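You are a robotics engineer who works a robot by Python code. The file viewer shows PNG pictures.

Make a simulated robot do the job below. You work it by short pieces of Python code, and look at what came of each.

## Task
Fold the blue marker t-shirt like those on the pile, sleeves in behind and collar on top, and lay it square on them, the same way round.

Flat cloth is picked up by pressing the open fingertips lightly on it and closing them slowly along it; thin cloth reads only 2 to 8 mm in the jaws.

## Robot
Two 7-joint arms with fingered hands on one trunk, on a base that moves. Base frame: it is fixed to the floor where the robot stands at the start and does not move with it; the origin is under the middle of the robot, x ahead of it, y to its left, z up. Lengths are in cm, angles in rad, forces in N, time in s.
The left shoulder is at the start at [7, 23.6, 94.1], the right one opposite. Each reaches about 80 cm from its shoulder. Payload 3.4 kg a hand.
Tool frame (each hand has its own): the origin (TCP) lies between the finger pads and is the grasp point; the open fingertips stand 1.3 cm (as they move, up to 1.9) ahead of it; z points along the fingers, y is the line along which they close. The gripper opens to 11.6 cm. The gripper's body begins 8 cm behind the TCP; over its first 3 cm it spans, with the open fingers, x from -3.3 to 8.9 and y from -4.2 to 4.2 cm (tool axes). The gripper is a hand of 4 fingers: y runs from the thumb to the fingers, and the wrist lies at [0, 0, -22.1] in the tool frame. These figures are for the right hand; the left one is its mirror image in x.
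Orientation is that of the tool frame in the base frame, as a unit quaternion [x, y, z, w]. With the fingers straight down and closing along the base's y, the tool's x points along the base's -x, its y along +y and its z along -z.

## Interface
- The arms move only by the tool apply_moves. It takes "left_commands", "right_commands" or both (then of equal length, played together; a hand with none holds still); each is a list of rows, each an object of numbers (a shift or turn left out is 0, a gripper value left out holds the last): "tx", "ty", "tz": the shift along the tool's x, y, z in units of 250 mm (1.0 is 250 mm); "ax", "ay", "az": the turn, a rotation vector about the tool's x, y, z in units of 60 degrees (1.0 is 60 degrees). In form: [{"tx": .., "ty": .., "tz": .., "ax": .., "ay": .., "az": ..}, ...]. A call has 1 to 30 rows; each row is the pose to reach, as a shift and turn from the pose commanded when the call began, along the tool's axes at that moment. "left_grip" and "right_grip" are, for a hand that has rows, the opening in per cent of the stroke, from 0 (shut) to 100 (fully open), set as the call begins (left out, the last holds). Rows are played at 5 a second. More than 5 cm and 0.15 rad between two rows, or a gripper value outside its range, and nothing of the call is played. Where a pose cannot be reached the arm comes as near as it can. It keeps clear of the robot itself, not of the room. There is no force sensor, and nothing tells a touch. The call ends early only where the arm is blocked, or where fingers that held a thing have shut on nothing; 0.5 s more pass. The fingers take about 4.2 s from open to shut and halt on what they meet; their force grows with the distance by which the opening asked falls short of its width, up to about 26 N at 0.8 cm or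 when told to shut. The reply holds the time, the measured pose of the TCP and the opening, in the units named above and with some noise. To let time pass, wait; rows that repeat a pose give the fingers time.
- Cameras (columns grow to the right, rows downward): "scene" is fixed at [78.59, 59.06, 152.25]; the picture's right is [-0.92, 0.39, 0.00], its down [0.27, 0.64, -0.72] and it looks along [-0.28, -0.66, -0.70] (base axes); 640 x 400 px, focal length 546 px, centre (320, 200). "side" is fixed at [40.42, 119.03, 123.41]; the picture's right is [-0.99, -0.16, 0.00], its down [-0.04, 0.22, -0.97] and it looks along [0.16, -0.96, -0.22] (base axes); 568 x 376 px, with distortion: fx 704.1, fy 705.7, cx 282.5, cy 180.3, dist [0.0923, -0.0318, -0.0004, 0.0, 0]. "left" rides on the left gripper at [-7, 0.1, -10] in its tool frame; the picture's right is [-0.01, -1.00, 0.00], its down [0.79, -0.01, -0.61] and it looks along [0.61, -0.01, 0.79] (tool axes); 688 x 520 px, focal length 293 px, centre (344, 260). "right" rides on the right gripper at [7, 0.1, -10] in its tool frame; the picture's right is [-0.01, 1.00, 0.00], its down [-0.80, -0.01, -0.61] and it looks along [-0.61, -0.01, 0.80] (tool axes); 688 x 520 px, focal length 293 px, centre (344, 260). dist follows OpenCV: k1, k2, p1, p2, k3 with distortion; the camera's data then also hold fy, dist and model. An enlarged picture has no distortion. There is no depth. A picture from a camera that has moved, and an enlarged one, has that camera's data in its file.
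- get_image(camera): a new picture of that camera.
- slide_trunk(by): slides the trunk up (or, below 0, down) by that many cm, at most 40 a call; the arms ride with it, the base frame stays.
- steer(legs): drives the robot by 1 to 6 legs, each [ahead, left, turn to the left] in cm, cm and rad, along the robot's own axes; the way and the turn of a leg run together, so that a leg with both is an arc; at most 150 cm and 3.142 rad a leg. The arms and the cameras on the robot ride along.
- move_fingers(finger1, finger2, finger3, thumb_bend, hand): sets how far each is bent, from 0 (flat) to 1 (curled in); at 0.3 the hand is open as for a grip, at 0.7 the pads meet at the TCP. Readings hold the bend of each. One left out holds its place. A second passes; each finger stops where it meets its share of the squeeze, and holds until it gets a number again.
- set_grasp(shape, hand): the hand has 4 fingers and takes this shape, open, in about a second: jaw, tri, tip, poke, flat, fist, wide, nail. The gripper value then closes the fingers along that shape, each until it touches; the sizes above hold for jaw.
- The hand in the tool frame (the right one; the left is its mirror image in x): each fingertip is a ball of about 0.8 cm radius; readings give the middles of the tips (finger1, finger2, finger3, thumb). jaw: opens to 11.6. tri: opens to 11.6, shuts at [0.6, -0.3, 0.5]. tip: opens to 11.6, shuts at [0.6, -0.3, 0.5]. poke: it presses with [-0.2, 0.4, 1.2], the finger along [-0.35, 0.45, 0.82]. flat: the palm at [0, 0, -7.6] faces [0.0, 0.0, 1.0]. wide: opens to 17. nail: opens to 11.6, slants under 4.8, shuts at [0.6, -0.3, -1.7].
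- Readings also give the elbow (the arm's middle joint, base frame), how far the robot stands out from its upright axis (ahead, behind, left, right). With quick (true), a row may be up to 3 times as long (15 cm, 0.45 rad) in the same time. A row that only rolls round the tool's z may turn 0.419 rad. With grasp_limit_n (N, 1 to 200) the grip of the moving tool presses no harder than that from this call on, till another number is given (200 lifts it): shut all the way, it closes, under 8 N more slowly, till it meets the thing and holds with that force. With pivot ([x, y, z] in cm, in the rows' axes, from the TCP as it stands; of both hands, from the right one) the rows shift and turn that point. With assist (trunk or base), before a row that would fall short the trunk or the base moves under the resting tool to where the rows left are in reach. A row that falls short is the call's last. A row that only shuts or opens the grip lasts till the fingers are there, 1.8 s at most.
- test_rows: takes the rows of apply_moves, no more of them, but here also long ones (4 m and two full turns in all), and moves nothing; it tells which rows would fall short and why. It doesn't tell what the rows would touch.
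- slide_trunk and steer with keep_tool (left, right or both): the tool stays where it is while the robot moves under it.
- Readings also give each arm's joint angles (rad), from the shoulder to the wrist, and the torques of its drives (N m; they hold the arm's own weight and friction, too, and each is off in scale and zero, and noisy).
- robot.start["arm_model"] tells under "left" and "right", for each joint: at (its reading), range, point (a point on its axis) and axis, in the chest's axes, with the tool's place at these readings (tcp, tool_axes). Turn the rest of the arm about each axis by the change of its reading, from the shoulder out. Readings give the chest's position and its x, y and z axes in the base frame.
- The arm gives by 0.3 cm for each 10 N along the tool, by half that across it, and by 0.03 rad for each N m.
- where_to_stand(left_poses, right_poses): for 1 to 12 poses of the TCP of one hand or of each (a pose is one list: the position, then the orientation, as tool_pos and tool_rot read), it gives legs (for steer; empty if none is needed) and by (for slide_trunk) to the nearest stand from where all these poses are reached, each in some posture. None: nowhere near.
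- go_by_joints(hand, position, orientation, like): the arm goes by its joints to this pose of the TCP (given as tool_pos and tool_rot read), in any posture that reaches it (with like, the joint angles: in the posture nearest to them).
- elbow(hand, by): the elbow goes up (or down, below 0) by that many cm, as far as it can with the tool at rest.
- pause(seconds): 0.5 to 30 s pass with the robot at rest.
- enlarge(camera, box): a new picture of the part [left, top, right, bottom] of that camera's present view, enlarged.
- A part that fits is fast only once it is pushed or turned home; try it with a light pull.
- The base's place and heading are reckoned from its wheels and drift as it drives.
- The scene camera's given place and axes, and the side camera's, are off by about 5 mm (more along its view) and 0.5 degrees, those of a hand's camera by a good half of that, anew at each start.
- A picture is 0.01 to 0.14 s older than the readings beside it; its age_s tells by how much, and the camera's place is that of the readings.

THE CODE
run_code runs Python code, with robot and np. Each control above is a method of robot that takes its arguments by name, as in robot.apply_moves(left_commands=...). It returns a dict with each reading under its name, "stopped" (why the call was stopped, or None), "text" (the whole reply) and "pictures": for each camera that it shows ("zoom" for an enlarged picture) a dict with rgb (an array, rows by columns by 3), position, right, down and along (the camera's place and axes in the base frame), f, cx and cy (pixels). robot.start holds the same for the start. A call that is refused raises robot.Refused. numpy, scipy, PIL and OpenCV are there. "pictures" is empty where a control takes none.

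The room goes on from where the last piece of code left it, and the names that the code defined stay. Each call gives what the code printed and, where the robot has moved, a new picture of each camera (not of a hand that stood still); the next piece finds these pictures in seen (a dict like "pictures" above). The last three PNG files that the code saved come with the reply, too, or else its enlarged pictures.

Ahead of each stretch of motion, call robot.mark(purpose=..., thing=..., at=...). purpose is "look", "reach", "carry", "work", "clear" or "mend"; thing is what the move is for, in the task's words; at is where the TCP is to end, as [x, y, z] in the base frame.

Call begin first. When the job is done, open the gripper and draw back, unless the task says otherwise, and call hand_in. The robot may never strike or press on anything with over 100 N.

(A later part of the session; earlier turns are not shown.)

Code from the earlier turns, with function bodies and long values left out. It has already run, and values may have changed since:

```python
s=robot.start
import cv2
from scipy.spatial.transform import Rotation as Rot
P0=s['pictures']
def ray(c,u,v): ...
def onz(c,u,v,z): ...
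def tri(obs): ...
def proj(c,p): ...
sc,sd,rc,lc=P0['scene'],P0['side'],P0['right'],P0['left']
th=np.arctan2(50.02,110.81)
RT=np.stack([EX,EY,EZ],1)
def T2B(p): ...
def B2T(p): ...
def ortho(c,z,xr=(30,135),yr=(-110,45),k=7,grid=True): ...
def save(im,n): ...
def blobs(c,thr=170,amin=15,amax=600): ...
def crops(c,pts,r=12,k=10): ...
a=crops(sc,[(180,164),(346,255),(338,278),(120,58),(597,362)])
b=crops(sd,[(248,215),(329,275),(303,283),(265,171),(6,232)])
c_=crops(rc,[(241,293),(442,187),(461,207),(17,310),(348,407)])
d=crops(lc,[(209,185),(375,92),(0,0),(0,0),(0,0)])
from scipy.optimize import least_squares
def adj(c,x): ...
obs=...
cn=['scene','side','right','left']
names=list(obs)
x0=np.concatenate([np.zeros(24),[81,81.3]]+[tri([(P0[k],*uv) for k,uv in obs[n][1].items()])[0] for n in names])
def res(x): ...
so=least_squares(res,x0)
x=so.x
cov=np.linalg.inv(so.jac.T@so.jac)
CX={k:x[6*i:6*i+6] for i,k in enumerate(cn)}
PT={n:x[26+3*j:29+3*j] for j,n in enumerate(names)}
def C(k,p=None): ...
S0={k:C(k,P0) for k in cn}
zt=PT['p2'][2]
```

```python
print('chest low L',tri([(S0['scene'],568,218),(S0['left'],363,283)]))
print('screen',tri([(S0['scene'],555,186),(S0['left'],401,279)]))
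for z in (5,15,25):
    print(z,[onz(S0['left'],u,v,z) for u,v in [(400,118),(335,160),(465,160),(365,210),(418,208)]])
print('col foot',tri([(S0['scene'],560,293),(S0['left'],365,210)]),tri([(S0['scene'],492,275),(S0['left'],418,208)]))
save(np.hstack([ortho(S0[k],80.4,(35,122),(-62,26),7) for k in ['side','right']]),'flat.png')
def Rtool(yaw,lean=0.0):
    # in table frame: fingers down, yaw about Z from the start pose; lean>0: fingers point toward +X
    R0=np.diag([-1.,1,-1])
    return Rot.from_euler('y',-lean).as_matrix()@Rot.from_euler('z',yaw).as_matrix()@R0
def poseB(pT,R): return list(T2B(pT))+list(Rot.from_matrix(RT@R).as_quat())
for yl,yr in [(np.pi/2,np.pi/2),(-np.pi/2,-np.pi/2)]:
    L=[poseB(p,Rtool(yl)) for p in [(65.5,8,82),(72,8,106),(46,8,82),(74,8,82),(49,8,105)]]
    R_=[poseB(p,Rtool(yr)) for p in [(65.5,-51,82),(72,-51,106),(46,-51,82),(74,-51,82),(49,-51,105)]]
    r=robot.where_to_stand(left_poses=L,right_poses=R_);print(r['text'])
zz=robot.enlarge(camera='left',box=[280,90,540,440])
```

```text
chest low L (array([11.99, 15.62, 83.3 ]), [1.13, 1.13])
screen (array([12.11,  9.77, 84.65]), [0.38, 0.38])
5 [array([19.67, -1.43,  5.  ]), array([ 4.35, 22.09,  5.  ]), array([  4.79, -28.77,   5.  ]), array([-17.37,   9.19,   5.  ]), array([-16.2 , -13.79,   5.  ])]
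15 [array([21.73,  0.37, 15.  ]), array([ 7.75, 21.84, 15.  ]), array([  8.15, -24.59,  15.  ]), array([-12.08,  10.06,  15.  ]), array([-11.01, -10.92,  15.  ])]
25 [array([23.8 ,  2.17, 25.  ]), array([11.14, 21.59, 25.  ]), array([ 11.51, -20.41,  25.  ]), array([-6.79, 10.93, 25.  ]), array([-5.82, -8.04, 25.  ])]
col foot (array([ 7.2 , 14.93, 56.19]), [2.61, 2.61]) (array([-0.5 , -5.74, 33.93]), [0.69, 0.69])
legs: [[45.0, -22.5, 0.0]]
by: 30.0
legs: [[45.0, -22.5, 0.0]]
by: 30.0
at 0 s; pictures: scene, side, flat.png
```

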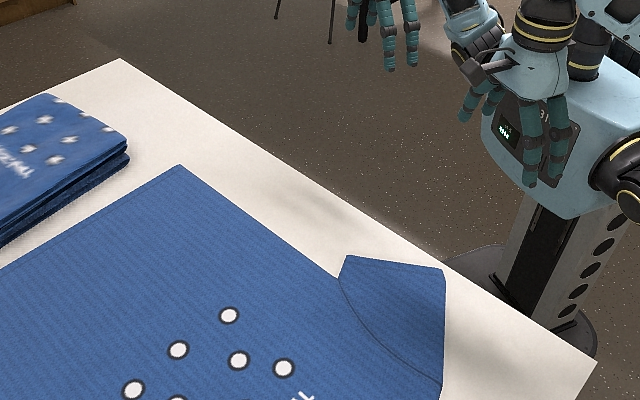

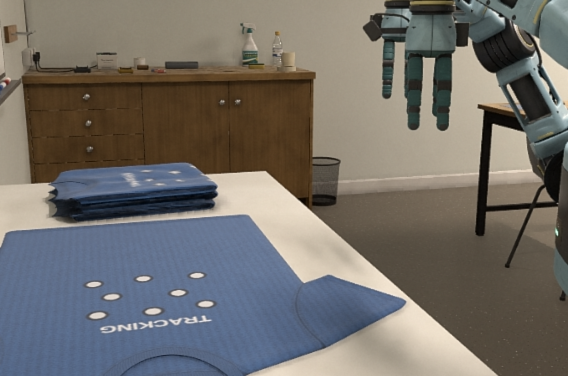

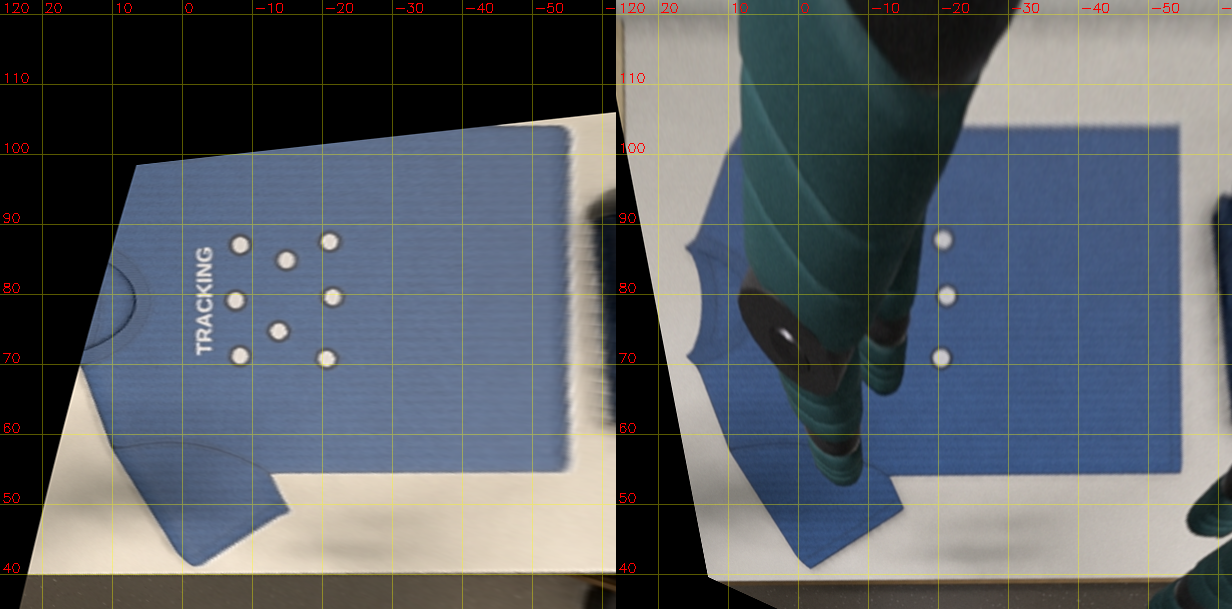

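```python
from scipy.spatial.transform import Slerp
H=('left','right')
last=s
CMD={h:(np.array(s[h+'_tool_pos']),Rot.from_quat(s[h+'_tool_rot']).as_matrix()) for h in H}
def rows_from(p0,R0,poses):
    out=[]
    for p,R in poses:
        t=R0.T@(np.array(p)-p0)/25;a=Rot.from_matrix(R0.T@R).as_rotvec()/(np.pi/3)
        out.append(dict(tx=float(t[0]),ty=float(t[1]),tz=float(t[2]),ax=float(a[0]),ay=float(a[1]),az=float(a[2])))
    return out
def virt(stand,pT,R):
    # pose in the table frame, as seen from a stand (X,Y,heading,trunk), put into the present base frame
    X,Y,hd,tr=stand;Rz=Rot.from_euler('z',-hd).as_matrix()
    return Rz@(np.array(pT,float)-[X,Y,tr]),Rz@R
stand=(18,-22,0,22)
for h,Y in (('left',7.4),('right',-51)):
  for yaw in (np.pi/2,-np.pi/2):
    path=[(65.5,Y,92),(65.5,Y,82),(72,Y,106),(46,Y,82),(46,Y,90),(74,Y,90),(74,Y,82),(62,Y,103),(49,Y,105),(72,Y,82)]
    ps=[virt(stand,p,Rtool(yaw)) for p in path]
    r=robot.test_rows(**{h+'_commands':rows_from(*CMD[h],ps)})
    print(h,yaw,r['text'])
```

```text
left 1.5707963267948966 left hand would fall short: row 5 (row 5: joint 4 at its end (1 is at the shoulder); short by 4.8 cm and 0.0 rad; another posture of the arm reaches the last pose; with assist the robot looks for a place from which the rows are in reach)
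left fingertips at the last pose, as now bent (base frame): [[47.3, 31.3, 59.6], [47.3, 27.5, 59.6], [60.5, 27.5, 59.6], [60.5, 31.3, 59.6]]
left -1.5707963267948966 left hand would fall short: row 5 (row 5: joint 4 at its end (1 is at the shoulder); short by 4.8 cm and 0.0 rad; another posture of the arm reaches the last pose; with assist the robot looks for a place from which the rows are in reach)
left fingertips at the last pose, as now bent (base frame): [[60.5, 27.5, 59.6], [60.5, 31.3, 59.6], [47.3, 31.3, 59.6], [47.3, 27.5, 59.6]]
right 1.5707963267948966 right hand would fall short: row 5 (row 5: joint 4 at its end (1 is at the shoulder); short by 5.1 cm and 0.0 rad; another posture of the arm reaches the last pose; with assist the robot looks for a place from which the rows are in reach)
right fingertips at the last pose, as now bent (base frame): [[47.3, -31.0, 59.6], [47.3, -27.2, 59.6], [60.5, -27.2, 59.6], [60.5, -31.0, 59.6]]
right -1.5707963267948966 right hand would fall short: row 5 (row 5: joint 4 at its end (1 is at the shoulder); short by 5.1 cm and 0.0 rad; another posture of the arm reaches the last pose; with assist the robot looks for a place from which the rows are in reach)
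right fingertips at the last pose, as now bent (base frame): [[60.5, -27.2, 59.6], [60.5, -31.0, 59.6], [47.3, -31.0, 59.6], [47.3, -27.2, 59.6]]
at 0 s; pictures: scene, side
```

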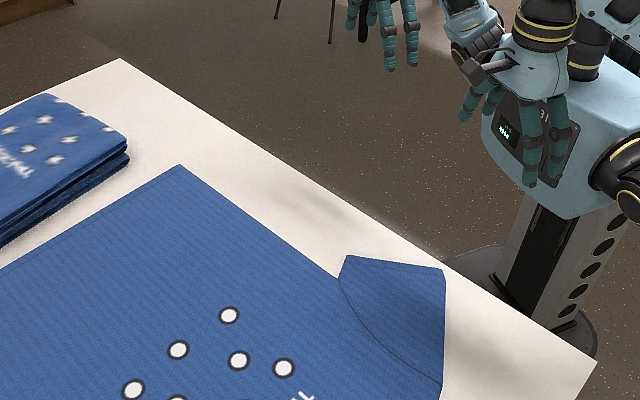

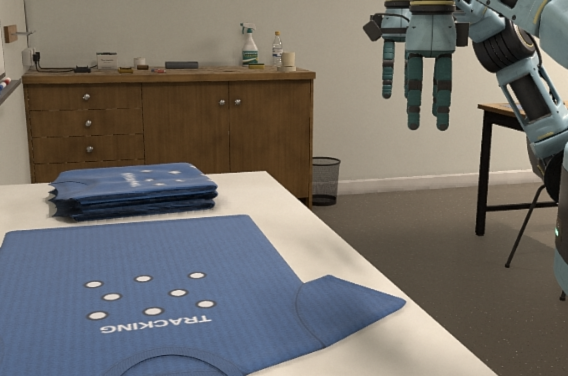

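```python
AM=s['arm_model']
def fk(h,q):
    m=AM[h];T=np.eye(4);pts=[]
    for i in range(7):
        pts.append((T@np.r_[m['point'][i],1])[:3])
        a=np.array(m['axis'][i]);a/=np.linalg.norm(a);R=Rot.from_rotvec(a*(q[i]-m['at'][i])).as_matrix();p=np.array(m['point'][i])
        M=np.eye(4);M[:3,:3]=R;M[:3,3]=p-R@p;T=T@M
    return (T@np.r_[m['tcp'],1])[:3],T[:3,:3]@np.array(m['tool_axes']).T,np.array(pts)
for q4 in (0.035,0.3,0.6,1.0,1.5,2.0,2.513):
    q=list(AM['left']['at']);q[3]=q4;p,R,pts=fk('left',q);print(q4,np.linalg.norm(pts[5]-pts[1]))
for stand,Xn in (((15,-22,0,22),48),((14,-22,0,20),48),((16,-22,0,22),50)):
 for h,Y in (('left',7.4),('right',-51)):
  for yaw in (np.pi/2,):
    path=[(65.5,Y,92),(65.5,Y,82),(71,Y,106),(Xn,Y,82),(Xn,Y,90),(Xn+27.5,Y,90),(Xn+27.5,Y,82),(Xn+15,Y,103),(Xn+3,Y,105),(Xn+26,Y,82)]
    ps=[virt(stand,p,Rtool(yaw)) for p in path]
    r=robot.test_rows(**{h+'_commands':rows_from(*CMD[h],ps)})
    print(stand,h,yaw,r['text'].split('\n')[0])
```

```text
0.035 57.78948617914489
0.3 57.909108849578764
0.6 56.82330339228272
1.0 53.40467112419459
1.5 46.173096530322354
2.0 36.09077189993099
2.513 23.468169800420156
(15, -22, 0, 22) left 1.5707963267948966 every row is in reach
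(15, -22, 0, 22) right 1.5707963267948966 every row is in reach
(14, -22, 0, 20) left 1.5707963267948966 every row is in reach
(14, -22, 0, 20) right 1.5707963267948966 every row is in reach
(16, -22, 0, 22) left 1.5707963267948966 every row is in reach
(16, -22, 0, 22) right 1.5707963267948966 every row is in reach
at 0 s; pictures: scene, side
```

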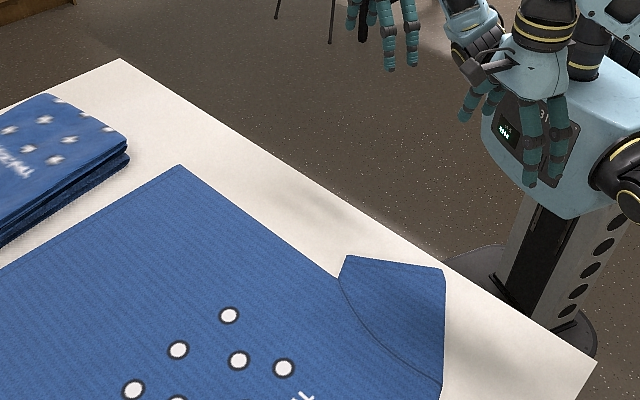

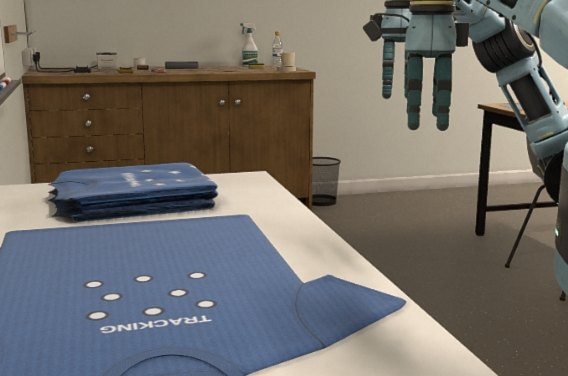

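```python
def ik(h,p,R,q0,w=0.02):
    lo,hi=np.array(AM[h]['range']).T;q0=np.clip(q0,lo+1e-3,hi-1e-3)
    mid=(lo+hi)/2;half=(hi-lo)/2
    def f(q):
        pp,RR,_=fk(h,q)
        return np.r_[(pp-p),30*Rot.from_matrix(RR.T@R).as_rotvec(),0.3*((q-mid)/half)**5,w*(q-q0)]
    r=least_squares(f,q0,bounds=(lo,hi),max_nfev=60);return r.x,np.linalg.norm(r.fun[:6])
def chestpose(stand,pT,R):
    p,R=virt(stand,pT,R);return p-[0.2,0.05,94.11],R
stand=(15,-22,0,22);Xn=48
for h,Y,yaw in (('left',7.4,np.pi/2),('right',-51,np.pi/2),('right',-51,-np.pi/2)):
    q=np.array(AM[h]['at']);print(h,yaw)
    q,e=ik(h,*chestpose(stand,(60,Y*0.8,110),Rtool(yaw/2)),q)
    for p in [(65.5,Y,92),(65.5,Y,82),(71,Y,106),(Xn,Y,82),(Xn,Y,90),(Xn+27.5,Y,82),(Xn+15,Y,103),(Xn+3,Y,105),(Xn+26,Y,82)]:
        q,e=ik(h,*chestpose(stand,p,Rtool(yaw)),q);print('  ',p,q,round(e,2),fk(h,q)[2][3])
```

```text
left 1.5707963267948966
   (65.5, 7.4, 92) [ 1.66  0.99 -1.75  1.62 -1.53  1.46  0.63] 0.0 [24.21 44.82  1.12]
   (65.5, 7.4, 82) [ 1.34  0.94 -1.63  1.54 -1.7   1.33  0.62] 0.0 [24.69 44.   -4.29]
   (71, 7.4, 106) [ 2.02  0.72 -1.93  1.21 -1.24  1.64  0.44] 0.0 [27.27 39.64  8.91]
   (48, 7.4, 82) [ 1.05  1.44 -1.49  2.29 -1.91  1.3   0.9 ] 0.0 [12.56 50.28 -2.93]
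   (48, 7.4, 90) [ 1.26  1.51 -1.41  2.38 -1.69  1.48  0.87] 0.01 [11.24 50.68 -0.9 ]
   (75.5, 7.4, 82) [ 1.36  0.54 -1.61  0.83 -1.61  1.35  0.29] 0.0 [31.17 35.21 -5.15]
   (63, 7.4, 103) [ 2.04  1.02 -1.89  1.7  -1.32  1.62  0.65] 0.0 [22.01 45.45  6.77]
   (51, 7.4, 105) [ 2.2   1.36 -1.86  2.19 -1.27  1.76  0.85] 0.0 [14.11 49.71  4.38]
   (74, 7.4, 82) [ 1.37  0.62 -1.63  0.98 -1.61  1.34  0.36] 0.0 [30.21 37.15 -4.8 ]
right 1.5707963267948966
   (65.5, -51, 92) [ 1.64  0.98 -1.73  1.63  1.61 -1.47 -2.5 ] 0.0 [ 24.36 -44.81   0.85]
   (65.5, -51, 82) [ 1.36  0.93 -1.66  1.54  1.45 -1.32 -2.51] 0.0 [ 24.92 -43.95  -4.02]
   (71, -51, 106) [ 1.97  0.73 -1.84  1.21  1.85 -1.68 -2.69] 0.0 [ 27.56 -39.82   8.01]
   (48, -51, 82) [ 1.08  1.43 -1.51  2.29  1.23 -1.3  -2.23] 0.0 [ 12.86 -50.31  -3.04]
   (48, -51, 90) [ 1.29  1.5  -1.45  2.38  1.45 -1.48 -2.25] 0.01 [ 11.58 -50.72  -0.98]
   (75.5, -51, 82) [ 1.36  0.54 -1.61  0.84  1.53 -1.35 -2.84] 0.01 [ 31.22 -35.2   -5.16]
   (63, -51, 103) [ 2.01  1.02 -1.85  1.71  1.81 -1.64 -2.48] 0.0 [ 22.27 -45.49   6.37]
   (51, -51, 105) [ 2.19  1.35 -1.84  2.2   1.88 -1.76 -2.28] 0.0 [ 14.38 -49.72   4.46]
   (74, -51, 82) [ 1.37  0.62 -1.63  0.98  1.53 -1.34 -2.77] 0.01 [ 30.28 -37.13  -4.83]
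right -1.5707963267948966
   (65.5, -51, 92) [ 1.65  0.98 -1.74  1.63  1.61 -1.47  0.64] 0.0 [ 24.36 -44.81   0.96]
   (65.5, -51, 82) [ 1.32  0.94 -1.59  1.54  1.42 -1.34  0.62] 0.0 [ 24.73 -43.98  -4.69]
   (71, -51, 106) [ 2.01  0.72 -1.91  1.21  1.89 -1.65  0.45] 0.0 [ 27.41 -39.67   8.68]
   (48, -51, 82) [ 1.03  1.43 -1.46  2.29  1.23 -1.31  0.91] 0.0 [ 12.78 -50.31  -3.19]
   (48, -51, 90) [ 1.28  1.5  -1.43  2.38  1.45 -1.48  0.89] 0.01 [ 11.56 -50.73  -1.01]
   (75.5, -51, 82) [ 1.34  0.54 -1.55  0.84  1.49 -1.37  0.3 ] 0.0 [ 31.12 -35.21  -5.58]
   (63, -51, 103) [ 2.03  1.01 -1.88  1.71  1.82 -1.63  0.66] 0.0 [ 22.2  -45.45   6.69]
   (51, -51, 105) [ 2.2   1.35 -1.85  2.2   1.88 -1.76  0.86] 0.0 [ 14.35 -49.72   4.51]
   (74, -51, 82) [ 1.35  0.62 -1.59  0.98  1.5  -1.35  0.37] 0.0 [ 30.19 -37.15  -5.21]
at 0 s; pictures: none, as the robot has not moved
```

```python
def sync(r):
    global last
    last=r
    for h in H: CMD[h]=(np.array(r[h+'_tool_pos']),Rot.from_quat(r[h+'_tool_rot']).as_matrix())
def leg_to(x,y,hd,r=None):
    x0,y0,h0=(r or last)['robot x, y, heading'];d=Rot.from_euler('z',-h0).as_matrix()[:2,:2]@np.array([x-x0,y-y0]);t=hd-h0
    V=np.eye(2) if abs(t)<1e-4 else np.array([[np.sin(t)/t,-(1-np.cos(t))/t],[(1-np.cos(t))/t,np.sin(t)/t]])
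    a=np.linalg.solve(V,d);return [float(a[0]),float(a[1]),float(t)]
g=T2B((15,-22,0));leg=leg_to(g[0],g[1],th);print(g,leg)
robot.mark(purpose='reach',thing='blue marker t-shirt, near side at shoulder and hem',at=[float(v) for v in T2B((65.5,7.4,82))])
r=robot.steer(legs=[leg]);print(r['stopped'],r['robot x, y, heading'])
if not r['stopped']:
    r=robot.slide_trunk(by=22,keep_tool='both')
print(r['text']);sync(r)
```

```text
[ 22.72 -13.88   0.  ] [19.50299787913729, -18.408462613872473, 0.4260203009893705]
None [23.17, -13.19, 0.465]
time_s: 6.1
left_tool_pos: [47.31, 20.07, 109.74]
left_tool_rot: [-0.229, 0.973, -0.001, -0.002]
left_opening: 11.6
left_shape: jaw
left_bend: [0.3, 0.3, 0.3, 0.3]
left_fingertips: [[-1.95, 6.58, 0.51], [1.91, 6.62, 0.49], [1.94, -6.57, 0.48], [-1.95, -6.67, 0.48]]
left_joint angles: [2.719, 0.84, -2.288, 2.103, -0.86, 1.47, -0.616]
left_joint torques: [8.87, -2.96, 5.15, -4.31, 0.01, 0.13, -0.06]
left_elbow: [19.3, 32.4, 133.2]
right_tool_pos: [62.73, -1.81, 110.71]
right_tool_rot: [-0.232, 0.973, 0.0, -0.001]
right_opening: 11.6
right_shape: jaw
right_bend: [0.3, 0.3, 0.3, 0.3]
right_fingertips: [[1.98, 6.65, 0.49], [-1.91, 6.63, 0.45], [-1.94, -6.57, 0.55], [1.87, -6.6, 0.5]]
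right_joint angles: [2.573, 0.394, -2.173, 1.787, 2.445, -1.363, -0.574]
right_joint torques: [10.59, 1.31, 5.04, -6.24, 0.09, -0.04, -0.06]
right_elbow: [57.5, -31.8, 137.0]
trunk travel left (down, up): [-66.8, 27.2]
robot x, y, heading: [23.18, -13.2, 0.465]
stands out: [46.0, 26.0, 50.0, 39.0]
chest position: [23.37, -13.06, 115.83]
chest axes: [[0.8951, 0.4458, -0.0022], [-0.4458, 0.8951, -0.0005], [0.0017, 0.0015, 1.0]]
at 6 s; pictures: scene, right, left, side
```

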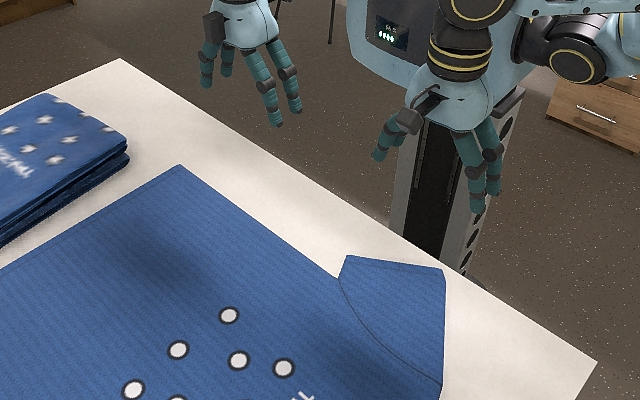

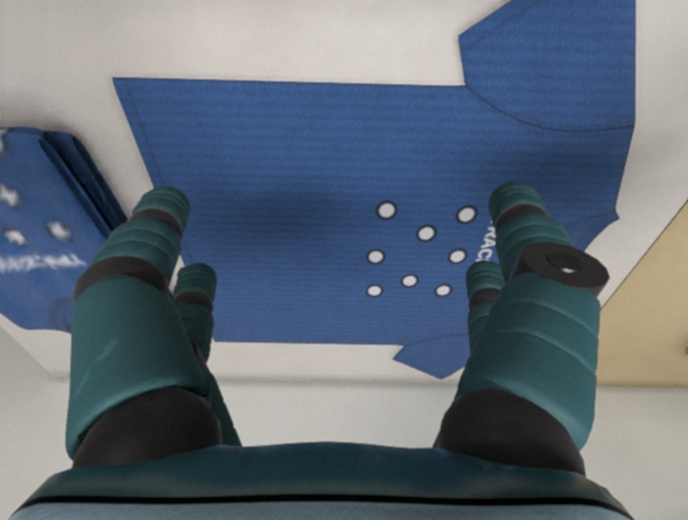

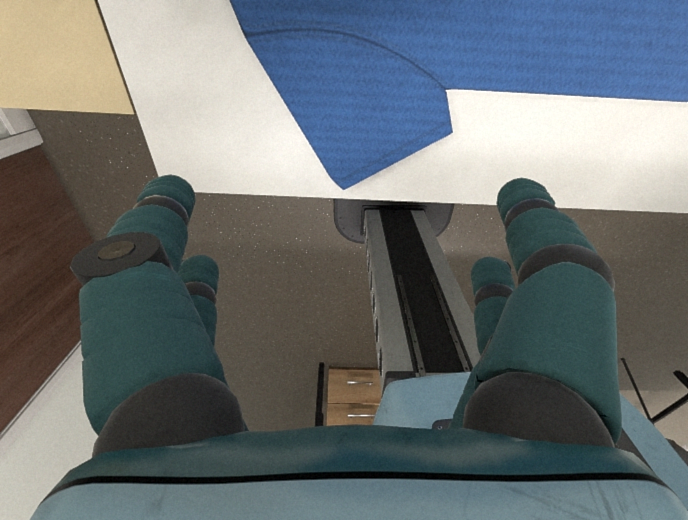

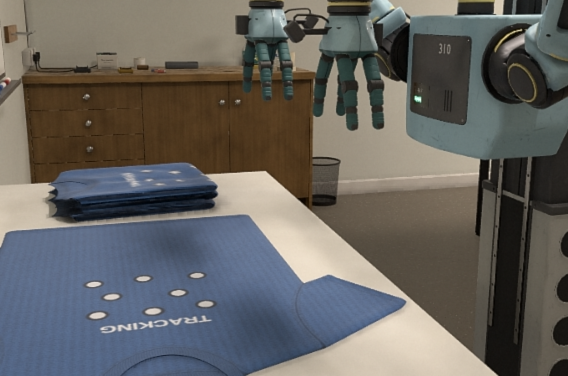

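```python
P1=dict(seen)
print([(float(b[0]),float(b[1])) for b in blobs(P1['right'],125,15) if 190<b[1]<300 and 350<b[0]<480])
a=crops(P1['right'],[(113,78),(459,36),(466,86),(393,359),(403,345)])
b=crops(P1['left'],[(343,189),(453,132),(447,89),(246,37),(0,0)])
c_=crops(P1['right'],[(634,124),(619,218),(441,379),(0,0),(0,0)])
save(np.vstack([a,b,c_]),'crops.png')
```

```text
[(386.3, 209.9), (466.0, 214.2), (425.8, 233.0), (375.2, 256.3), (456.9, 256.0), (409.1, 280.4), (374.0, 290.3), (442.6, 290.0)]
at 6 s; pictures: crops.png
```

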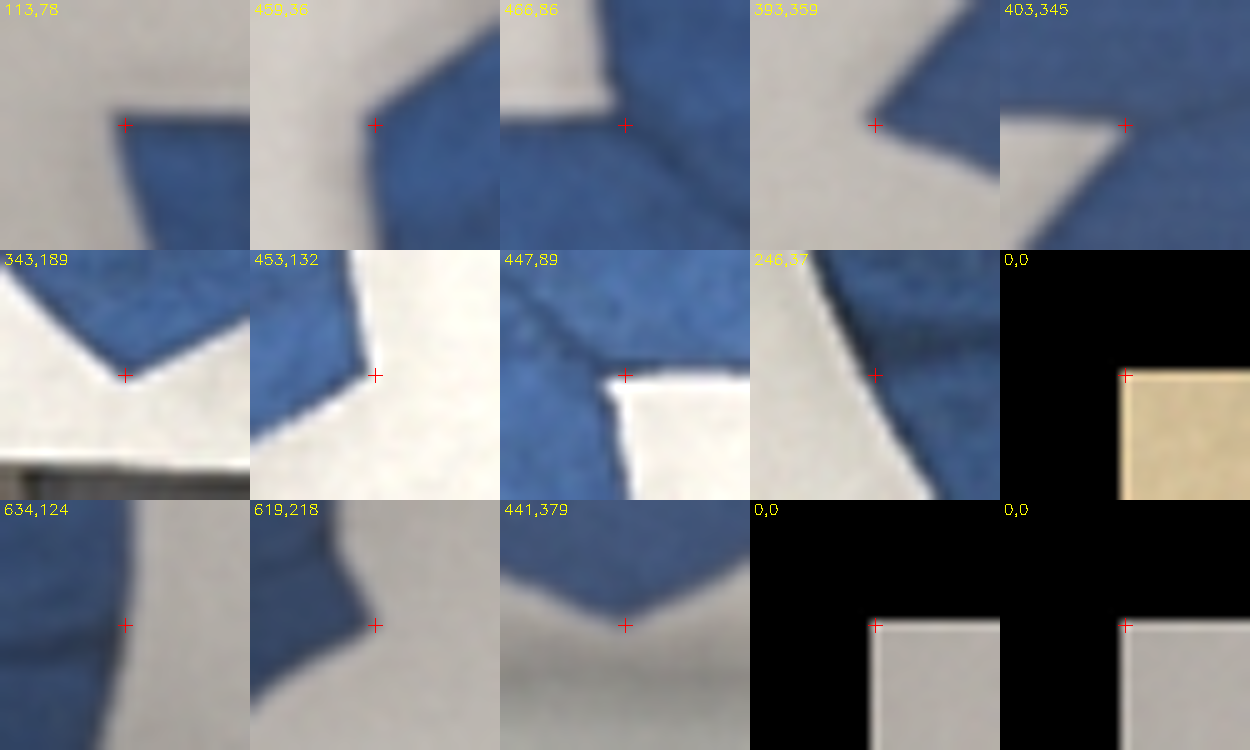

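```python
VIEWS={k:(k,P0[k],0) for k in cn}
VIEWS['r1']=('right',P1['right'],1);VIEWS['l1']=('left',P1['left'],1)
def addobs(n,v,uv,ty='d'):
    obs.setdefault(n,(ty,{}))[1][v]=uv
for n,uv in dict(d1=(386.3,209.9),d5=(466.0,214.2),d4=(425.8,233.0),d2=(375.2,256.3),d3=(374.0,290.3),hemN=(111.5,76.7),slvA=(458.0,35.3),pit=(465.5,85.2),d6=(456.9,256.0),d7=(409.1,280.4),d8=(442.6,290.0)).items(): addobs(n,'r1',uv)
for n,uv in dict(d6=(152.7,311.0),d7=(111.3,296.5),d8=(97.3,315.1)).items(): addobs(n,'side',uv)
for n,uv in dict(slvB=(343.2,189.7),slvA=(452.2,131.7),pit=(444.5,89.0)).items(): addobs(n,'l1',uv)
def odo(c,o):
    R=Rot.from_euler('z',o[2]).as_matrix();d=dict(c)
    d['position']=R@c['position']+[o[0],o[1],0]
    for k in ('right','down','along'): d[k]=R@c[k]
    return d
def bundle():
    global CX,PT,ODO,ZT,ZC
    names=list(obs)
    x0=np.concatenate([np.concatenate([CX[k] for k in cn]),[80.1,80.5],np.zeros(3)]+[PT[n] if n in PT else tri([(VIEWS[k][1],*uv) for k,uv in obs[n][1].items()])[0] for n in names])
    def res(x):
        cs={}
        for v,(k,c,st) in VIEWS.items():
            i=cn.index(k);cs[v]=adj(c,x[6*i:6*i+6])
            if st: cs[v]=odo(cs[v],x[26:29])
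        r=list(x[26:29]/[1,1,0.03])
        for i,k in enumerate(cn):
            m=1 if i<2 else 0.55
            r+=list(x[6*i:6*i+3]/(0.007*m))+list(x[6*i+3:6*i+6]/(np.array([.4,.4,.7])*m))
        for j,n in enumerate(names):
            p=x[29+3*j:32+3*j];ty=obs[n][0]
            for k,uv in obs[n][1].items(): r+=list((proj(cs[k],p)[0,:2]-uv)/({'c':0.8,'t':0.5,'d':0.3,'f':0.8}[ty]*(1.5 if VIEWS[k][2] else 1)))
            if ty=='t': r.append((p[2]-x[24])/0.02)
            if ty=='d': r.append((p[2]-x[25])/0.05)
            if ty=='c': r.append((p[2]-x[25]+0.1)/0.2)
        r.append((x[25]-x[24]-0.4)/0.3)
        return np.array(r)
    so=least_squares(res,x0);x=so.x;cov=np.linalg.inv(so.jac.T@so.jac)
    print('cost',so.cost,len(so.fun),'z',x[24:26],np.sqrt(np.diag(cov))[24:26],'odo',x[26:28],np.degrees(x[28]))
    CX={k:x[6*i:6*i+6] for i,k in enumerate(cn)};ODO=x[26:29];ZT,ZC=x[24:26]
    for k in cn: print(k,np.degrees(CX[k][:3]),CX[k][3:])
    PT={n:x[29+3*j:32+3*j] for j,n in enumerate(names)}
    print({n:B2T(PT[n]).round(1).tolist() for n in names})
bundle()
def C(k,p=None):
    c=adj((p or seen)[k],CX[k]);return odo(c,ODO) if k in H else c
save(np.hstack([ortho(C(k),ZC,(35,122),(-92,26),6) for k in ['right','left']]),'flat.png')
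```

```text
cost 10.588851016338717 163 z [80.01 80.39] [0.31 0.27] odo [0.28 0.34] -0.06941424955610409
scene [-0.49 -0.06 -0.44] [0.05 0.19 0.32]
side [-0.29 -0.07 -0.15] [-0.01  0.18 -0.1 ]
right [ 0.14 -0.21  0.09] [-0.02  0.14  0.19]
left [-0.11  0.03  0.06] [0.03 0.15 0.08]
{'hemN': [54.5, -54.6, 80.3], 'slvA': [49.4, -15.1, 80.4], 'pit': [54.1, -12.9, 80.2], 'tabF': [39.9, -99.0, 80.0], 'tabN': [39.4, 24.2, 80.0], 'hemF': [104.2, -54.5, 80.4], 'slvB': [40.9, -1.6, 80.3], 'd1': [70.8, -20.4, 80.4], 'd2': [79.6, -21.3, 80.4], 'd3': [87.6, -20.7, 80.4], 'd4': [74.8, -13.6, 80.4], 'd5': [71.2, -8.1, 80.4], 'p1': [72.6, -66.8, 85.5], 'p2': [67.6, -70.8, 85.2], 'p3': [67.7, -80.6, 85.0], 'p4': [74.4, -81.7, 85.5], 'p5': [74.3, -74.3, 84.9], 'd6': [79.2, -7.4, 80.4], 'd7': [84.9, -14.6, 80.4], 'd8': [87.0, -8.0, 80.4]}
at 6 s; pictures: flat.png
```

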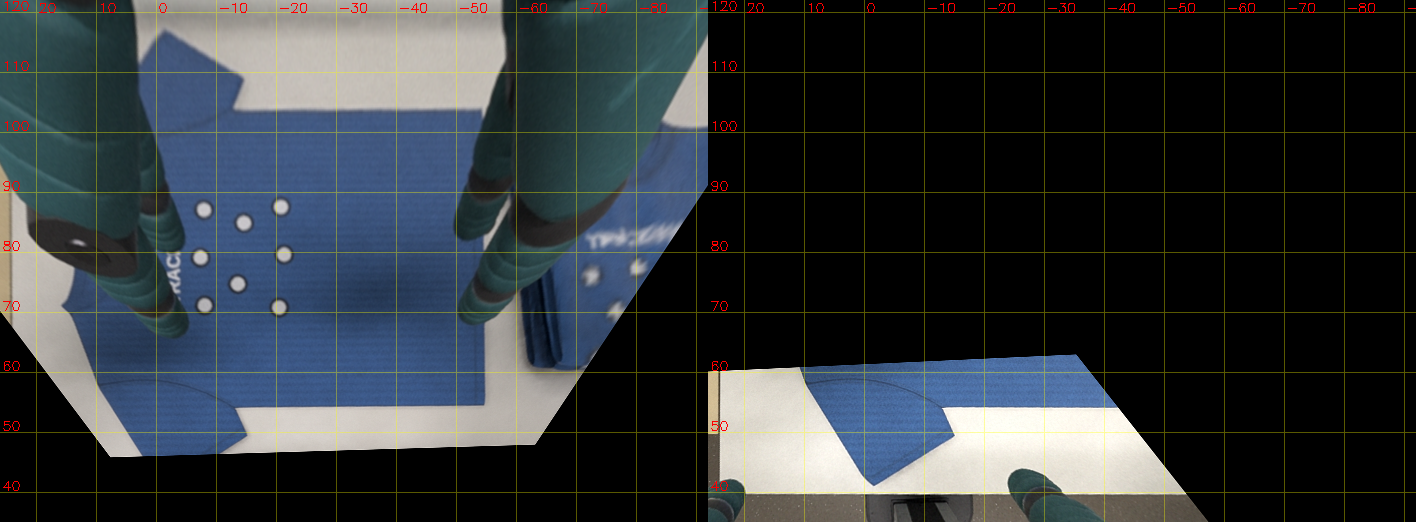

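```python
def T2O(p,R):
    Ro=Rot.from_euler('z',ODO[2]).as_matrix()
    return Ro.T@(T2B(p)-[ODO[0],ODO[1],0]),Ro.T@RT@R
def O2T(p,R):
    Ro=Rot.from_euler('z',ODO[2]).as_matrix()
    return B2T(Ro@np.array(p)+[ODO[0],ODO[1],0]),RT.T@Ro@R
def cmdT(h): return O2T(*CMD[h])
def measT(h,r=None):
    r=r or last;return O2T(r[h+'_tool_pos'],Rot.from_quat(r[h+'_tool_rot']).as_matrix())
from scipy.interpolate import PchipInterpolator,CubicSpline
def path(h,wps,n,R1=None,ease=0.6,rot_span=(0,1),start=None):
    p0,R0=start or cmdT(h);P=np.array([p0]+[np.array(w,float) for w in wps])
    d=np.r_[0,np.cumsum(np.linalg.norm(np.diff(P,axis=0),axis=1)+1e-6)];d/=d[-1]
    f=PchipInterpolator(d,P);t=np.arange(1,n+1)/n;u=(1-ease)*t+ease*(3*t*t-2*t**3)
    sl=Slerp([0,1],Rot.from_matrix([R0,R0 if R1 is None else R1]))
    return [(f(x),sl(np.clip((x-rot_span[0])/(rot_span[1]-rot_span[0]),0,1)).as_matrix()) for x in u]
def show(r):
    print('t',r['time_s'],'stopped',r['stopped'])
    for h in H:
        p,R=measT(h,r);pc,Rc=cmdT(h)
        print(h,'at',p,'err',p-pc,'rot',np.degrees(Rot.from_matrix(R@Rc.T).as_rotvec()),'open',r[h+'_opening'],'bend',r[h+'_bend'])
        print('   tq',r[h+'_joint torques'],'q',r[h+'_joint angles'])
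        print('   tips',r[h+'_fingertips'])
def play(L=None,R=None,gl=None,gr=None,test=False,quiet=False,**kw):
    global last
    a={}
    for h,ps,g in (('left',L,gl),('right',R,gr)):
        if ps is not None:
            a[h+'_commands']=rows_from(*CMD[h],[T2O(*x) for x in ps])
            if g is not None and not test: a[h+'_grip']=g
    if test:
        r=robot.test_rows(**a);print([l for l in r['text'].split('\n') if 'fingertips at' not in l]);return 'short' not in r['text']
    r=robot.apply_moves(**a,**kw);last=r
    if r['stopped']: print('STOPPED',r['stopped']);sync(r)
    else:
        for h,ps in (('left',L),('right',R)):
            if ps is not None: CMD[h]=T2O(*ps[-1])
    if not quiet: show(r)
    return r
def mark(purpose,thing,pT): robot.mark(purpose=purpose,thing=thing,at=[float(v) for v in T2O(pT,np.eye(3))[0]])
R90=Rtool(np.pi/2)
GL=np.array([65.0,7.4,0]);GR=np.array([65.3,-51.0,0])
L=path('left',[GL+[-1,-0.5,93],GL+[0,0,84]],18,R90,rot_span=(0,0.9));R=path('right',[GR+[-1,1.5,93],GR+[0,0,84]],18,R90,rot_span=(0,0.9))
print(cmdT('left')[0],cmdT('right')[0])
if play(L,R,test=True):
    mark('reach','blue marker t-shirt, near fold line at shoulder and hem',GL+[0,0,82])
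    r=play(L,R,60,60)
```

```text
[ 51.77  -1.04 109.74] [ 56.79 -27.33 110.71]
['every row is in reach']
t 10.9 stopped None
left at [64.97  7.32 84.2 ] err [-0.03 -0.08  0.2 ] rot [-0.06  0.1  -0.28] open 7.02 bend [0.46, 0.46, 0.46, 0.46]
   tq [15.26, -0.6, 6.18, -0.91, 0.0, 0.21, -0.02] q [1.785, 0.852, -2.162, 1.625, -1.44, 1.138, 0.66]
   tips [[-1.85, 4.3, 0.56], [1.94, 4.29, 0.5], [1.89, -4.25, 0.49], [-1.94, -4.36, 0.52]]
right at [ 65.19 -51.08  84.19] err [-0.11 -0.08  0.19] rot [ 0.09 -0.35  0.03] open 7.02 bend [0.46, 0.46, 0.46, 0.46]
   tq [12.18, -0.52, 7.28, -0.8, 0.0, 0.0, -0.01] q [1.782, 1.023, -2.142, 1.698, 1.632, -1.164, -2.473]
   tips [[1.9, 4.25, 0.53], [-1.88, 4.3, 0.53], [-1.9, -4.18, 0.48], [1.92, -4.34, 0.51]]
at 11 s; pictures: scene, right, left, side
```

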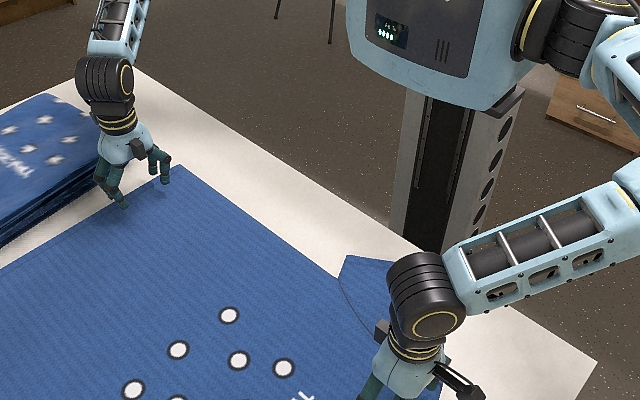

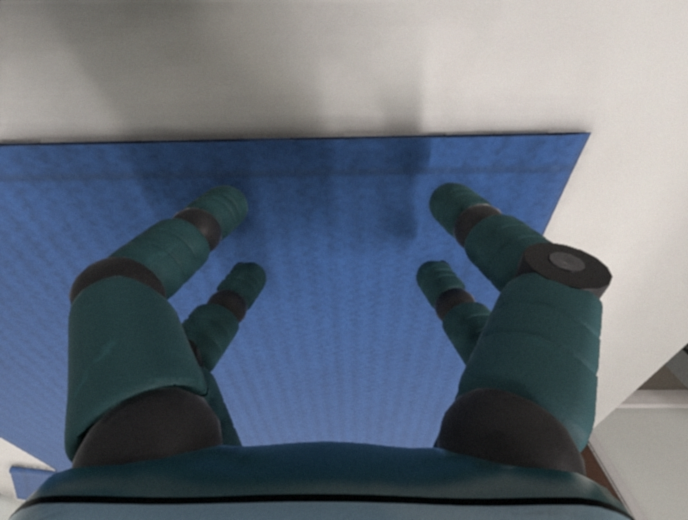

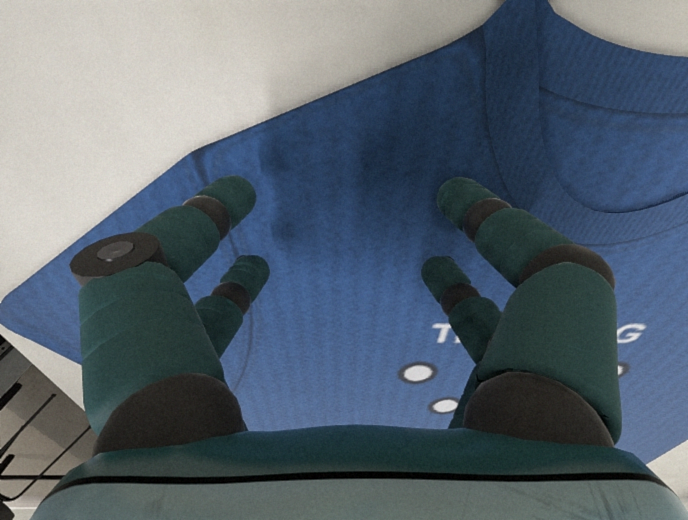

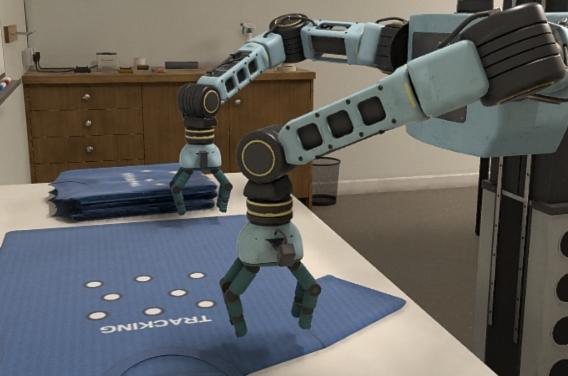

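```python
P2=dict(seen)
print([(float(b[0]),float(b[1]),int(b[2])) for b in blobs(P2['left'],125,15,900) if 350<b[1]<430 and 380<b[0]<640])
print(proj(C('right'),PT['hemN']),proj(C('left'),[PT['d5'],PT['d4'],PT['slvB']]))
print(B2T(onz(C('left',P1),246.3,35.5,80.3)),B2T(onz(C('left'),193,151,80.3)))
a=crops(P2['right'],[(590,133),(0,0)]);b=crops(P2['left'],[(193,151),(416,372)],)
save(np.vstack([a,b]),'crops.png')
```

```text
[(417.3, 372.6, 347), (619.6, 369.4, 37), (445.0, 405.5, 235)]
[[590.25 123.39  12.7 ]] [[416.21 370.47  24.49]
 [444.4  403.19  27.85]
 [ -2.62 316.52  20.56]]
[58.06  9.55 80.3 ] [58.09  9.85 80.3 ]
at 11 s; pictures: crops.png
```

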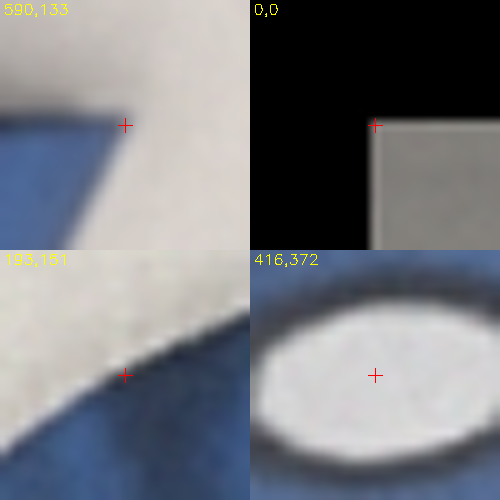

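```python
VIEWS['r2']=('right',P2['right'],1);VIEWS['l2']=('left',P2['left'],1)
addobs('hemN','r2',(590.6,132.3));addobs('d5','l2',(417.3,372.6));addobs('d4','l2',(445.0,405.5))
addobs('sh','l2',(192.5,150.7),'c');addobs('sh','l1',(245.8,36.5));addobs('sh','r1',(634,124.5));addobs('sh','right',(631.5,168.5))
bundle()
def tipsT(h,r=None):
    r=r or last;p,R=measT(h,r);return np.array([p+R@np.array(t) for t in r[h+'_fingertips']])
print(tipsT('left'),tipsT('right'))
save(np.hstack([ortho(C('left'),ZC,(45,90),(-12,22),14),ortho(C('right'),ZC,(45,90),(-66,-32),14)]),'flat.png')
```

```text
cost 14.009776216669627 178 z [80.19 80.55] [0.24 0.19] odo [0.25 0.24] -0.02956955714370427
scene [-0.52  0.02 -0.35] [-0.01  0.08  0.56]
side [-0.29  0.02 -0.1 ] [-0.12  0.12  0.28]
right [ 0.09 -0.26  0.18] [0.09 0.12 0.25]
left [ 0.    0.06 -0.  ] [-0.06  0.18  0.07]
{'hemN': [54.4, -54.4, 80.5], 'slvA': [49.4, -15.1, 80.5], 'pit': [54.1, -12.9, 80.3], 'tabF': [39.8, -98.5, 80.2], 'tabN': [39.5, 24.1, 80.2], 'hemF': [103.9, -54.4, 80.5], 'slvB': [41.0, -1.6, 80.4], 'd1': [70.7, -20.4, 80.5], 'd2': [79.5, -21.3, 80.5], 'd3': [87.4, -20.8, 80.6], 'd4': [74.7, -13.6, 80.5], 'd5': [71.2, -8.1, 80.5], 'p1': [72.4, -66.6, 85.7], 'p2': [67.4, -70.5, 85.4], 'p3': [67.5, -80.2, 85.2], 'p4': [74.2, -81.4, 85.7], 'p5': [74.1, -74.0, 85.1], 'd6': [79.1, -7.4, 80.5], 'd7': [84.7, -14.6, 80.6], 'd8': [86.9, -8.0, 80.6], 'sh': [57.9, 9.8, 80.3]}
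[[60.6   9.15 83.65]
 [60.6   5.36 83.71]
 [69.14  5.37 83.7 ]
 [69.26  9.2  83.67]] [[ 60.91 -53.02  83.63]
 [ 60.86 -49.24  83.64]
 [ 69.33 -49.21  83.74]
 [ 69.5  -53.03  83.7 ]]
at 11 s; pictures: flat.png
```

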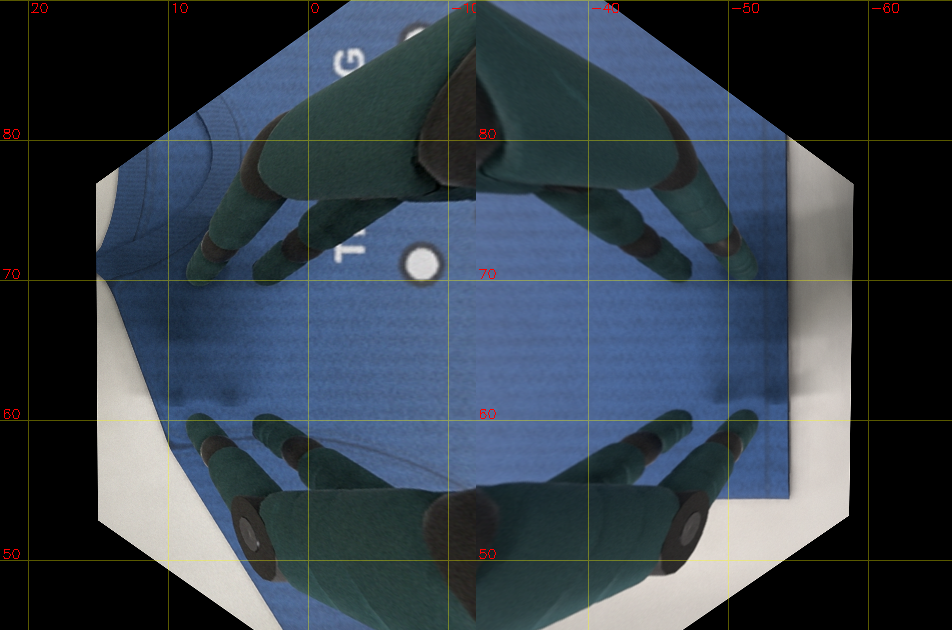

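```python
GL=np.array([65.0,7.3,0]);GR=np.array([65.2,-50.8,0])
r=play(path('left',[GL+[0,0,81.55]],5,R90,ease=1),path('right',[GR+[0,0,81.55]],5,R90,ease=1))
```

```text
t 12.4 stopped None
left at [65.    7.28 81.73] err [-0.   -0.02  0.18] rot [-0.06  0.1  -0.24] open 7.02 bend [0.46, 0.46, 0.46, 0.46]
   tq [15.04, -0.6, 6.05, -0.56, -0.06, 0.14, 0.04] q [1.728, 0.827, -2.169, 1.587, -1.459, 1.091, 0.658]
   tips [[-1.85, 4.3, 0.56], [1.94, 4.29, 0.5], [1.89, -4.25, 0.49], [-1.94, -4.36, 0.52]]
right at [ 65.13 -50.88  81.73] err [-0.07 -0.08  0.18] rot [ 0.09 -0.35  0.07] open 7.02 bend [0.46, 0.46, 0.46, 0.46]
   tq [11.45, -0.21, 6.92, -0.43, -0.11, 0.1, 0.01] q [1.723, 0.995, -2.147, 1.669, 1.611, -1.112, -2.464]
   tips [[1.9, 4.25, 0.53], [-1.88, 4.3, 0.53], [-1.9, -4.18, 0.48], [1.92, -4.34, 0.51]]
at 12 s; pictures: scene, right, left, side
```

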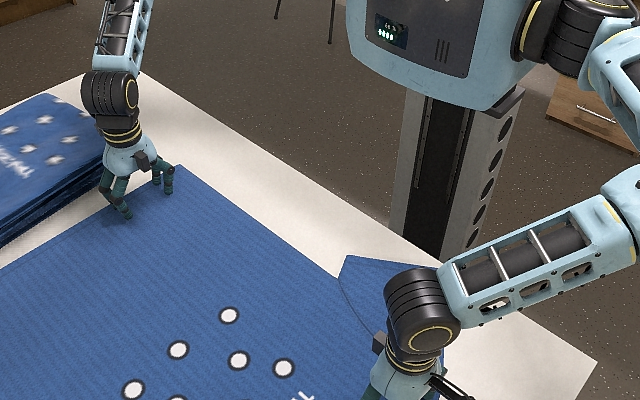

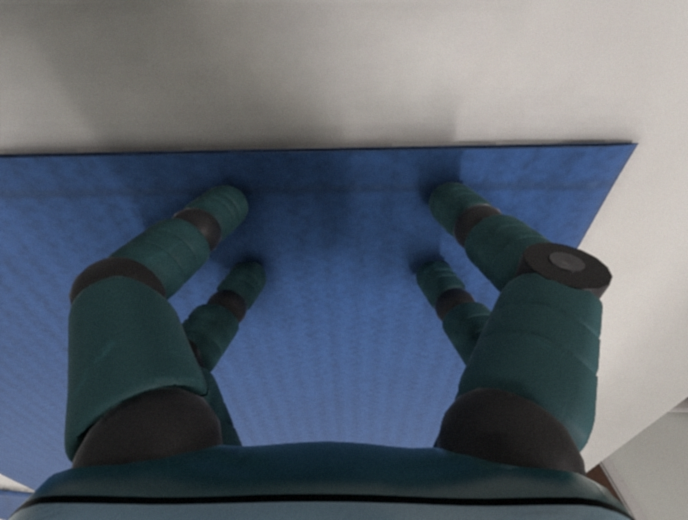

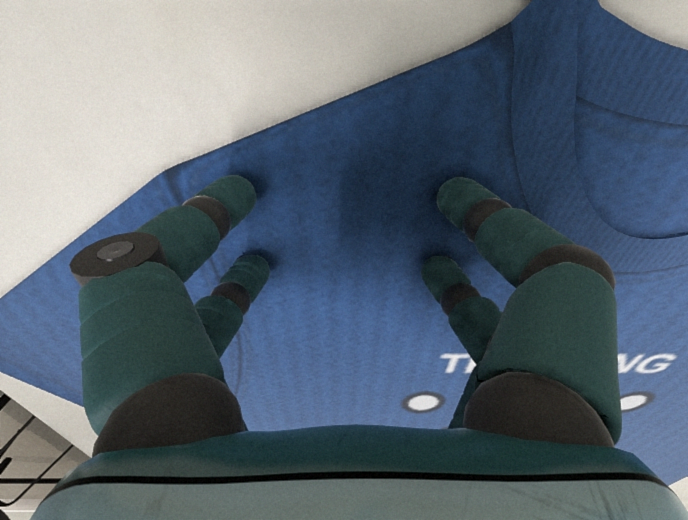

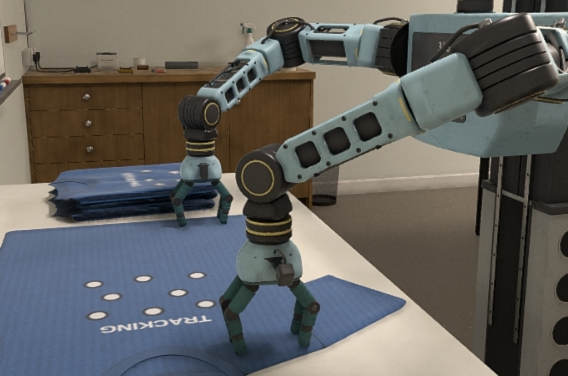

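```python
r=play(path('left',[GL+[0,0,81.15]],2,R90),path('right',[GR+[0,0,81.15]],2,R90))
```

```text
t 13.1 stopped None
left at [64.93  7.27 81.5 ] err [-0.07 -0.03  0.35] rot [-0.   -0.   -0.24] open 7.05 bend [0.46, 0.46, 0.46, 0.46]
   tq [12.33, -0.76, 4.87, -0.53, 0.05, 0.21, 0.01] q [1.723, 0.826, -2.169, 1.585, -1.464, 1.084, 0.66]
   tips [[-1.85, 4.3, 0.56], [1.94, 4.29, 0.5], [1.89, -4.25, 0.49], [-1.94, -4.36, 0.52]]
right at [ 65.1  -50.84  81.53] err [-0.1  -0.04  0.38] rot [ 0.09 -0.35  0.07] open 6.99 bend [0.46, 0.46, 0.46, 0.46]
   tq [9.42, -0.97, 5.98, -0.34, 0.29, 0.22, -0.05] q [1.716, 0.991, -2.145, 1.665, 1.609, -1.107, -2.464]
   tips [[1.9, 4.25, 0.53], [-1.88, 4.3, 0.53], [-1.89, -4.31, 0.51], [1.92, -4.34, 0.51]]
at 13 s; pictures: scene, side
```

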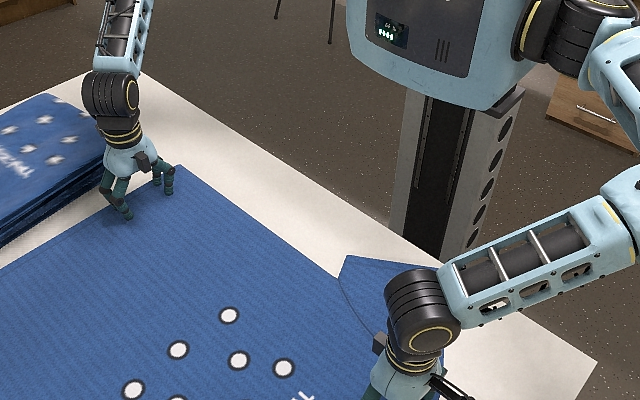

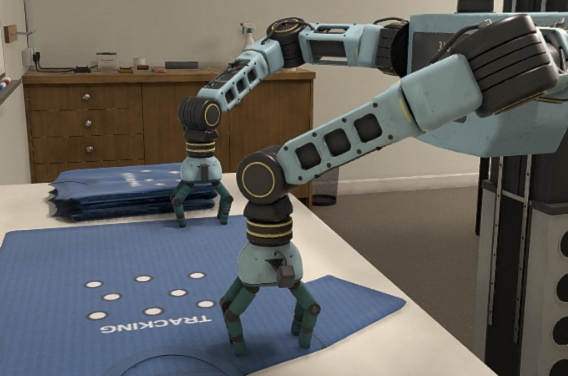

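```python
hold=lambda h,n:[cmdT(h)]*n
r=play(hold('left',14),hold('right',14),0,0)
def shots(ks=('left','right')):
    out={}
    for k in ks:
        out[k]=robot.get_image(camera=k)['pictures'][k]
    return out
im=shots();save(np.hstack([im['left']['rgb'],im['right']['rgb']]),'hands.png')
```

```text
t 19.7 stopped None
left at [64.97  7.22 81.55] err [-0.03 -0.08  0.4 ] rot [-0.06  0.1  -0.24] open 0.46 bend [0.69, 0.69, 0.69, 0.68]
   tq [12.12, -0.49, 4.36, -0.91, -0.15, 0.15, -0.01] q [1.721, 0.822, -2.168, 1.578, -1.459, 1.086, 0.656]
   tips [[-1.92, 0.97, 0.46], [1.88, 0.99, 0.42], [1.94, -1.06, 0.39], [-1.9, -0.94, 0.38]]
right at [ 65.05 -50.79  81.45] err [-0.15  0.01  0.3 ] rot [ 0.12 -0.19  0.07] open 0.26 bend [0.61, 0.6, 0.77, 0.7]
   tq [10.77, -0.42, 6.04, -1.27, -0.28, 0.13, -0.04] q [1.712, 0.988, -2.145, 1.66, 1.611, -1.107, -2.464]
   tips [[1.83, 2.28, 0.25], [-1.87, 2.28, 0.33], [-1.88, 0.61, -0.02], [1.84, 0.6, 0.1]]
at 20 s; pictures: scene, right, left, side, hands.png
```

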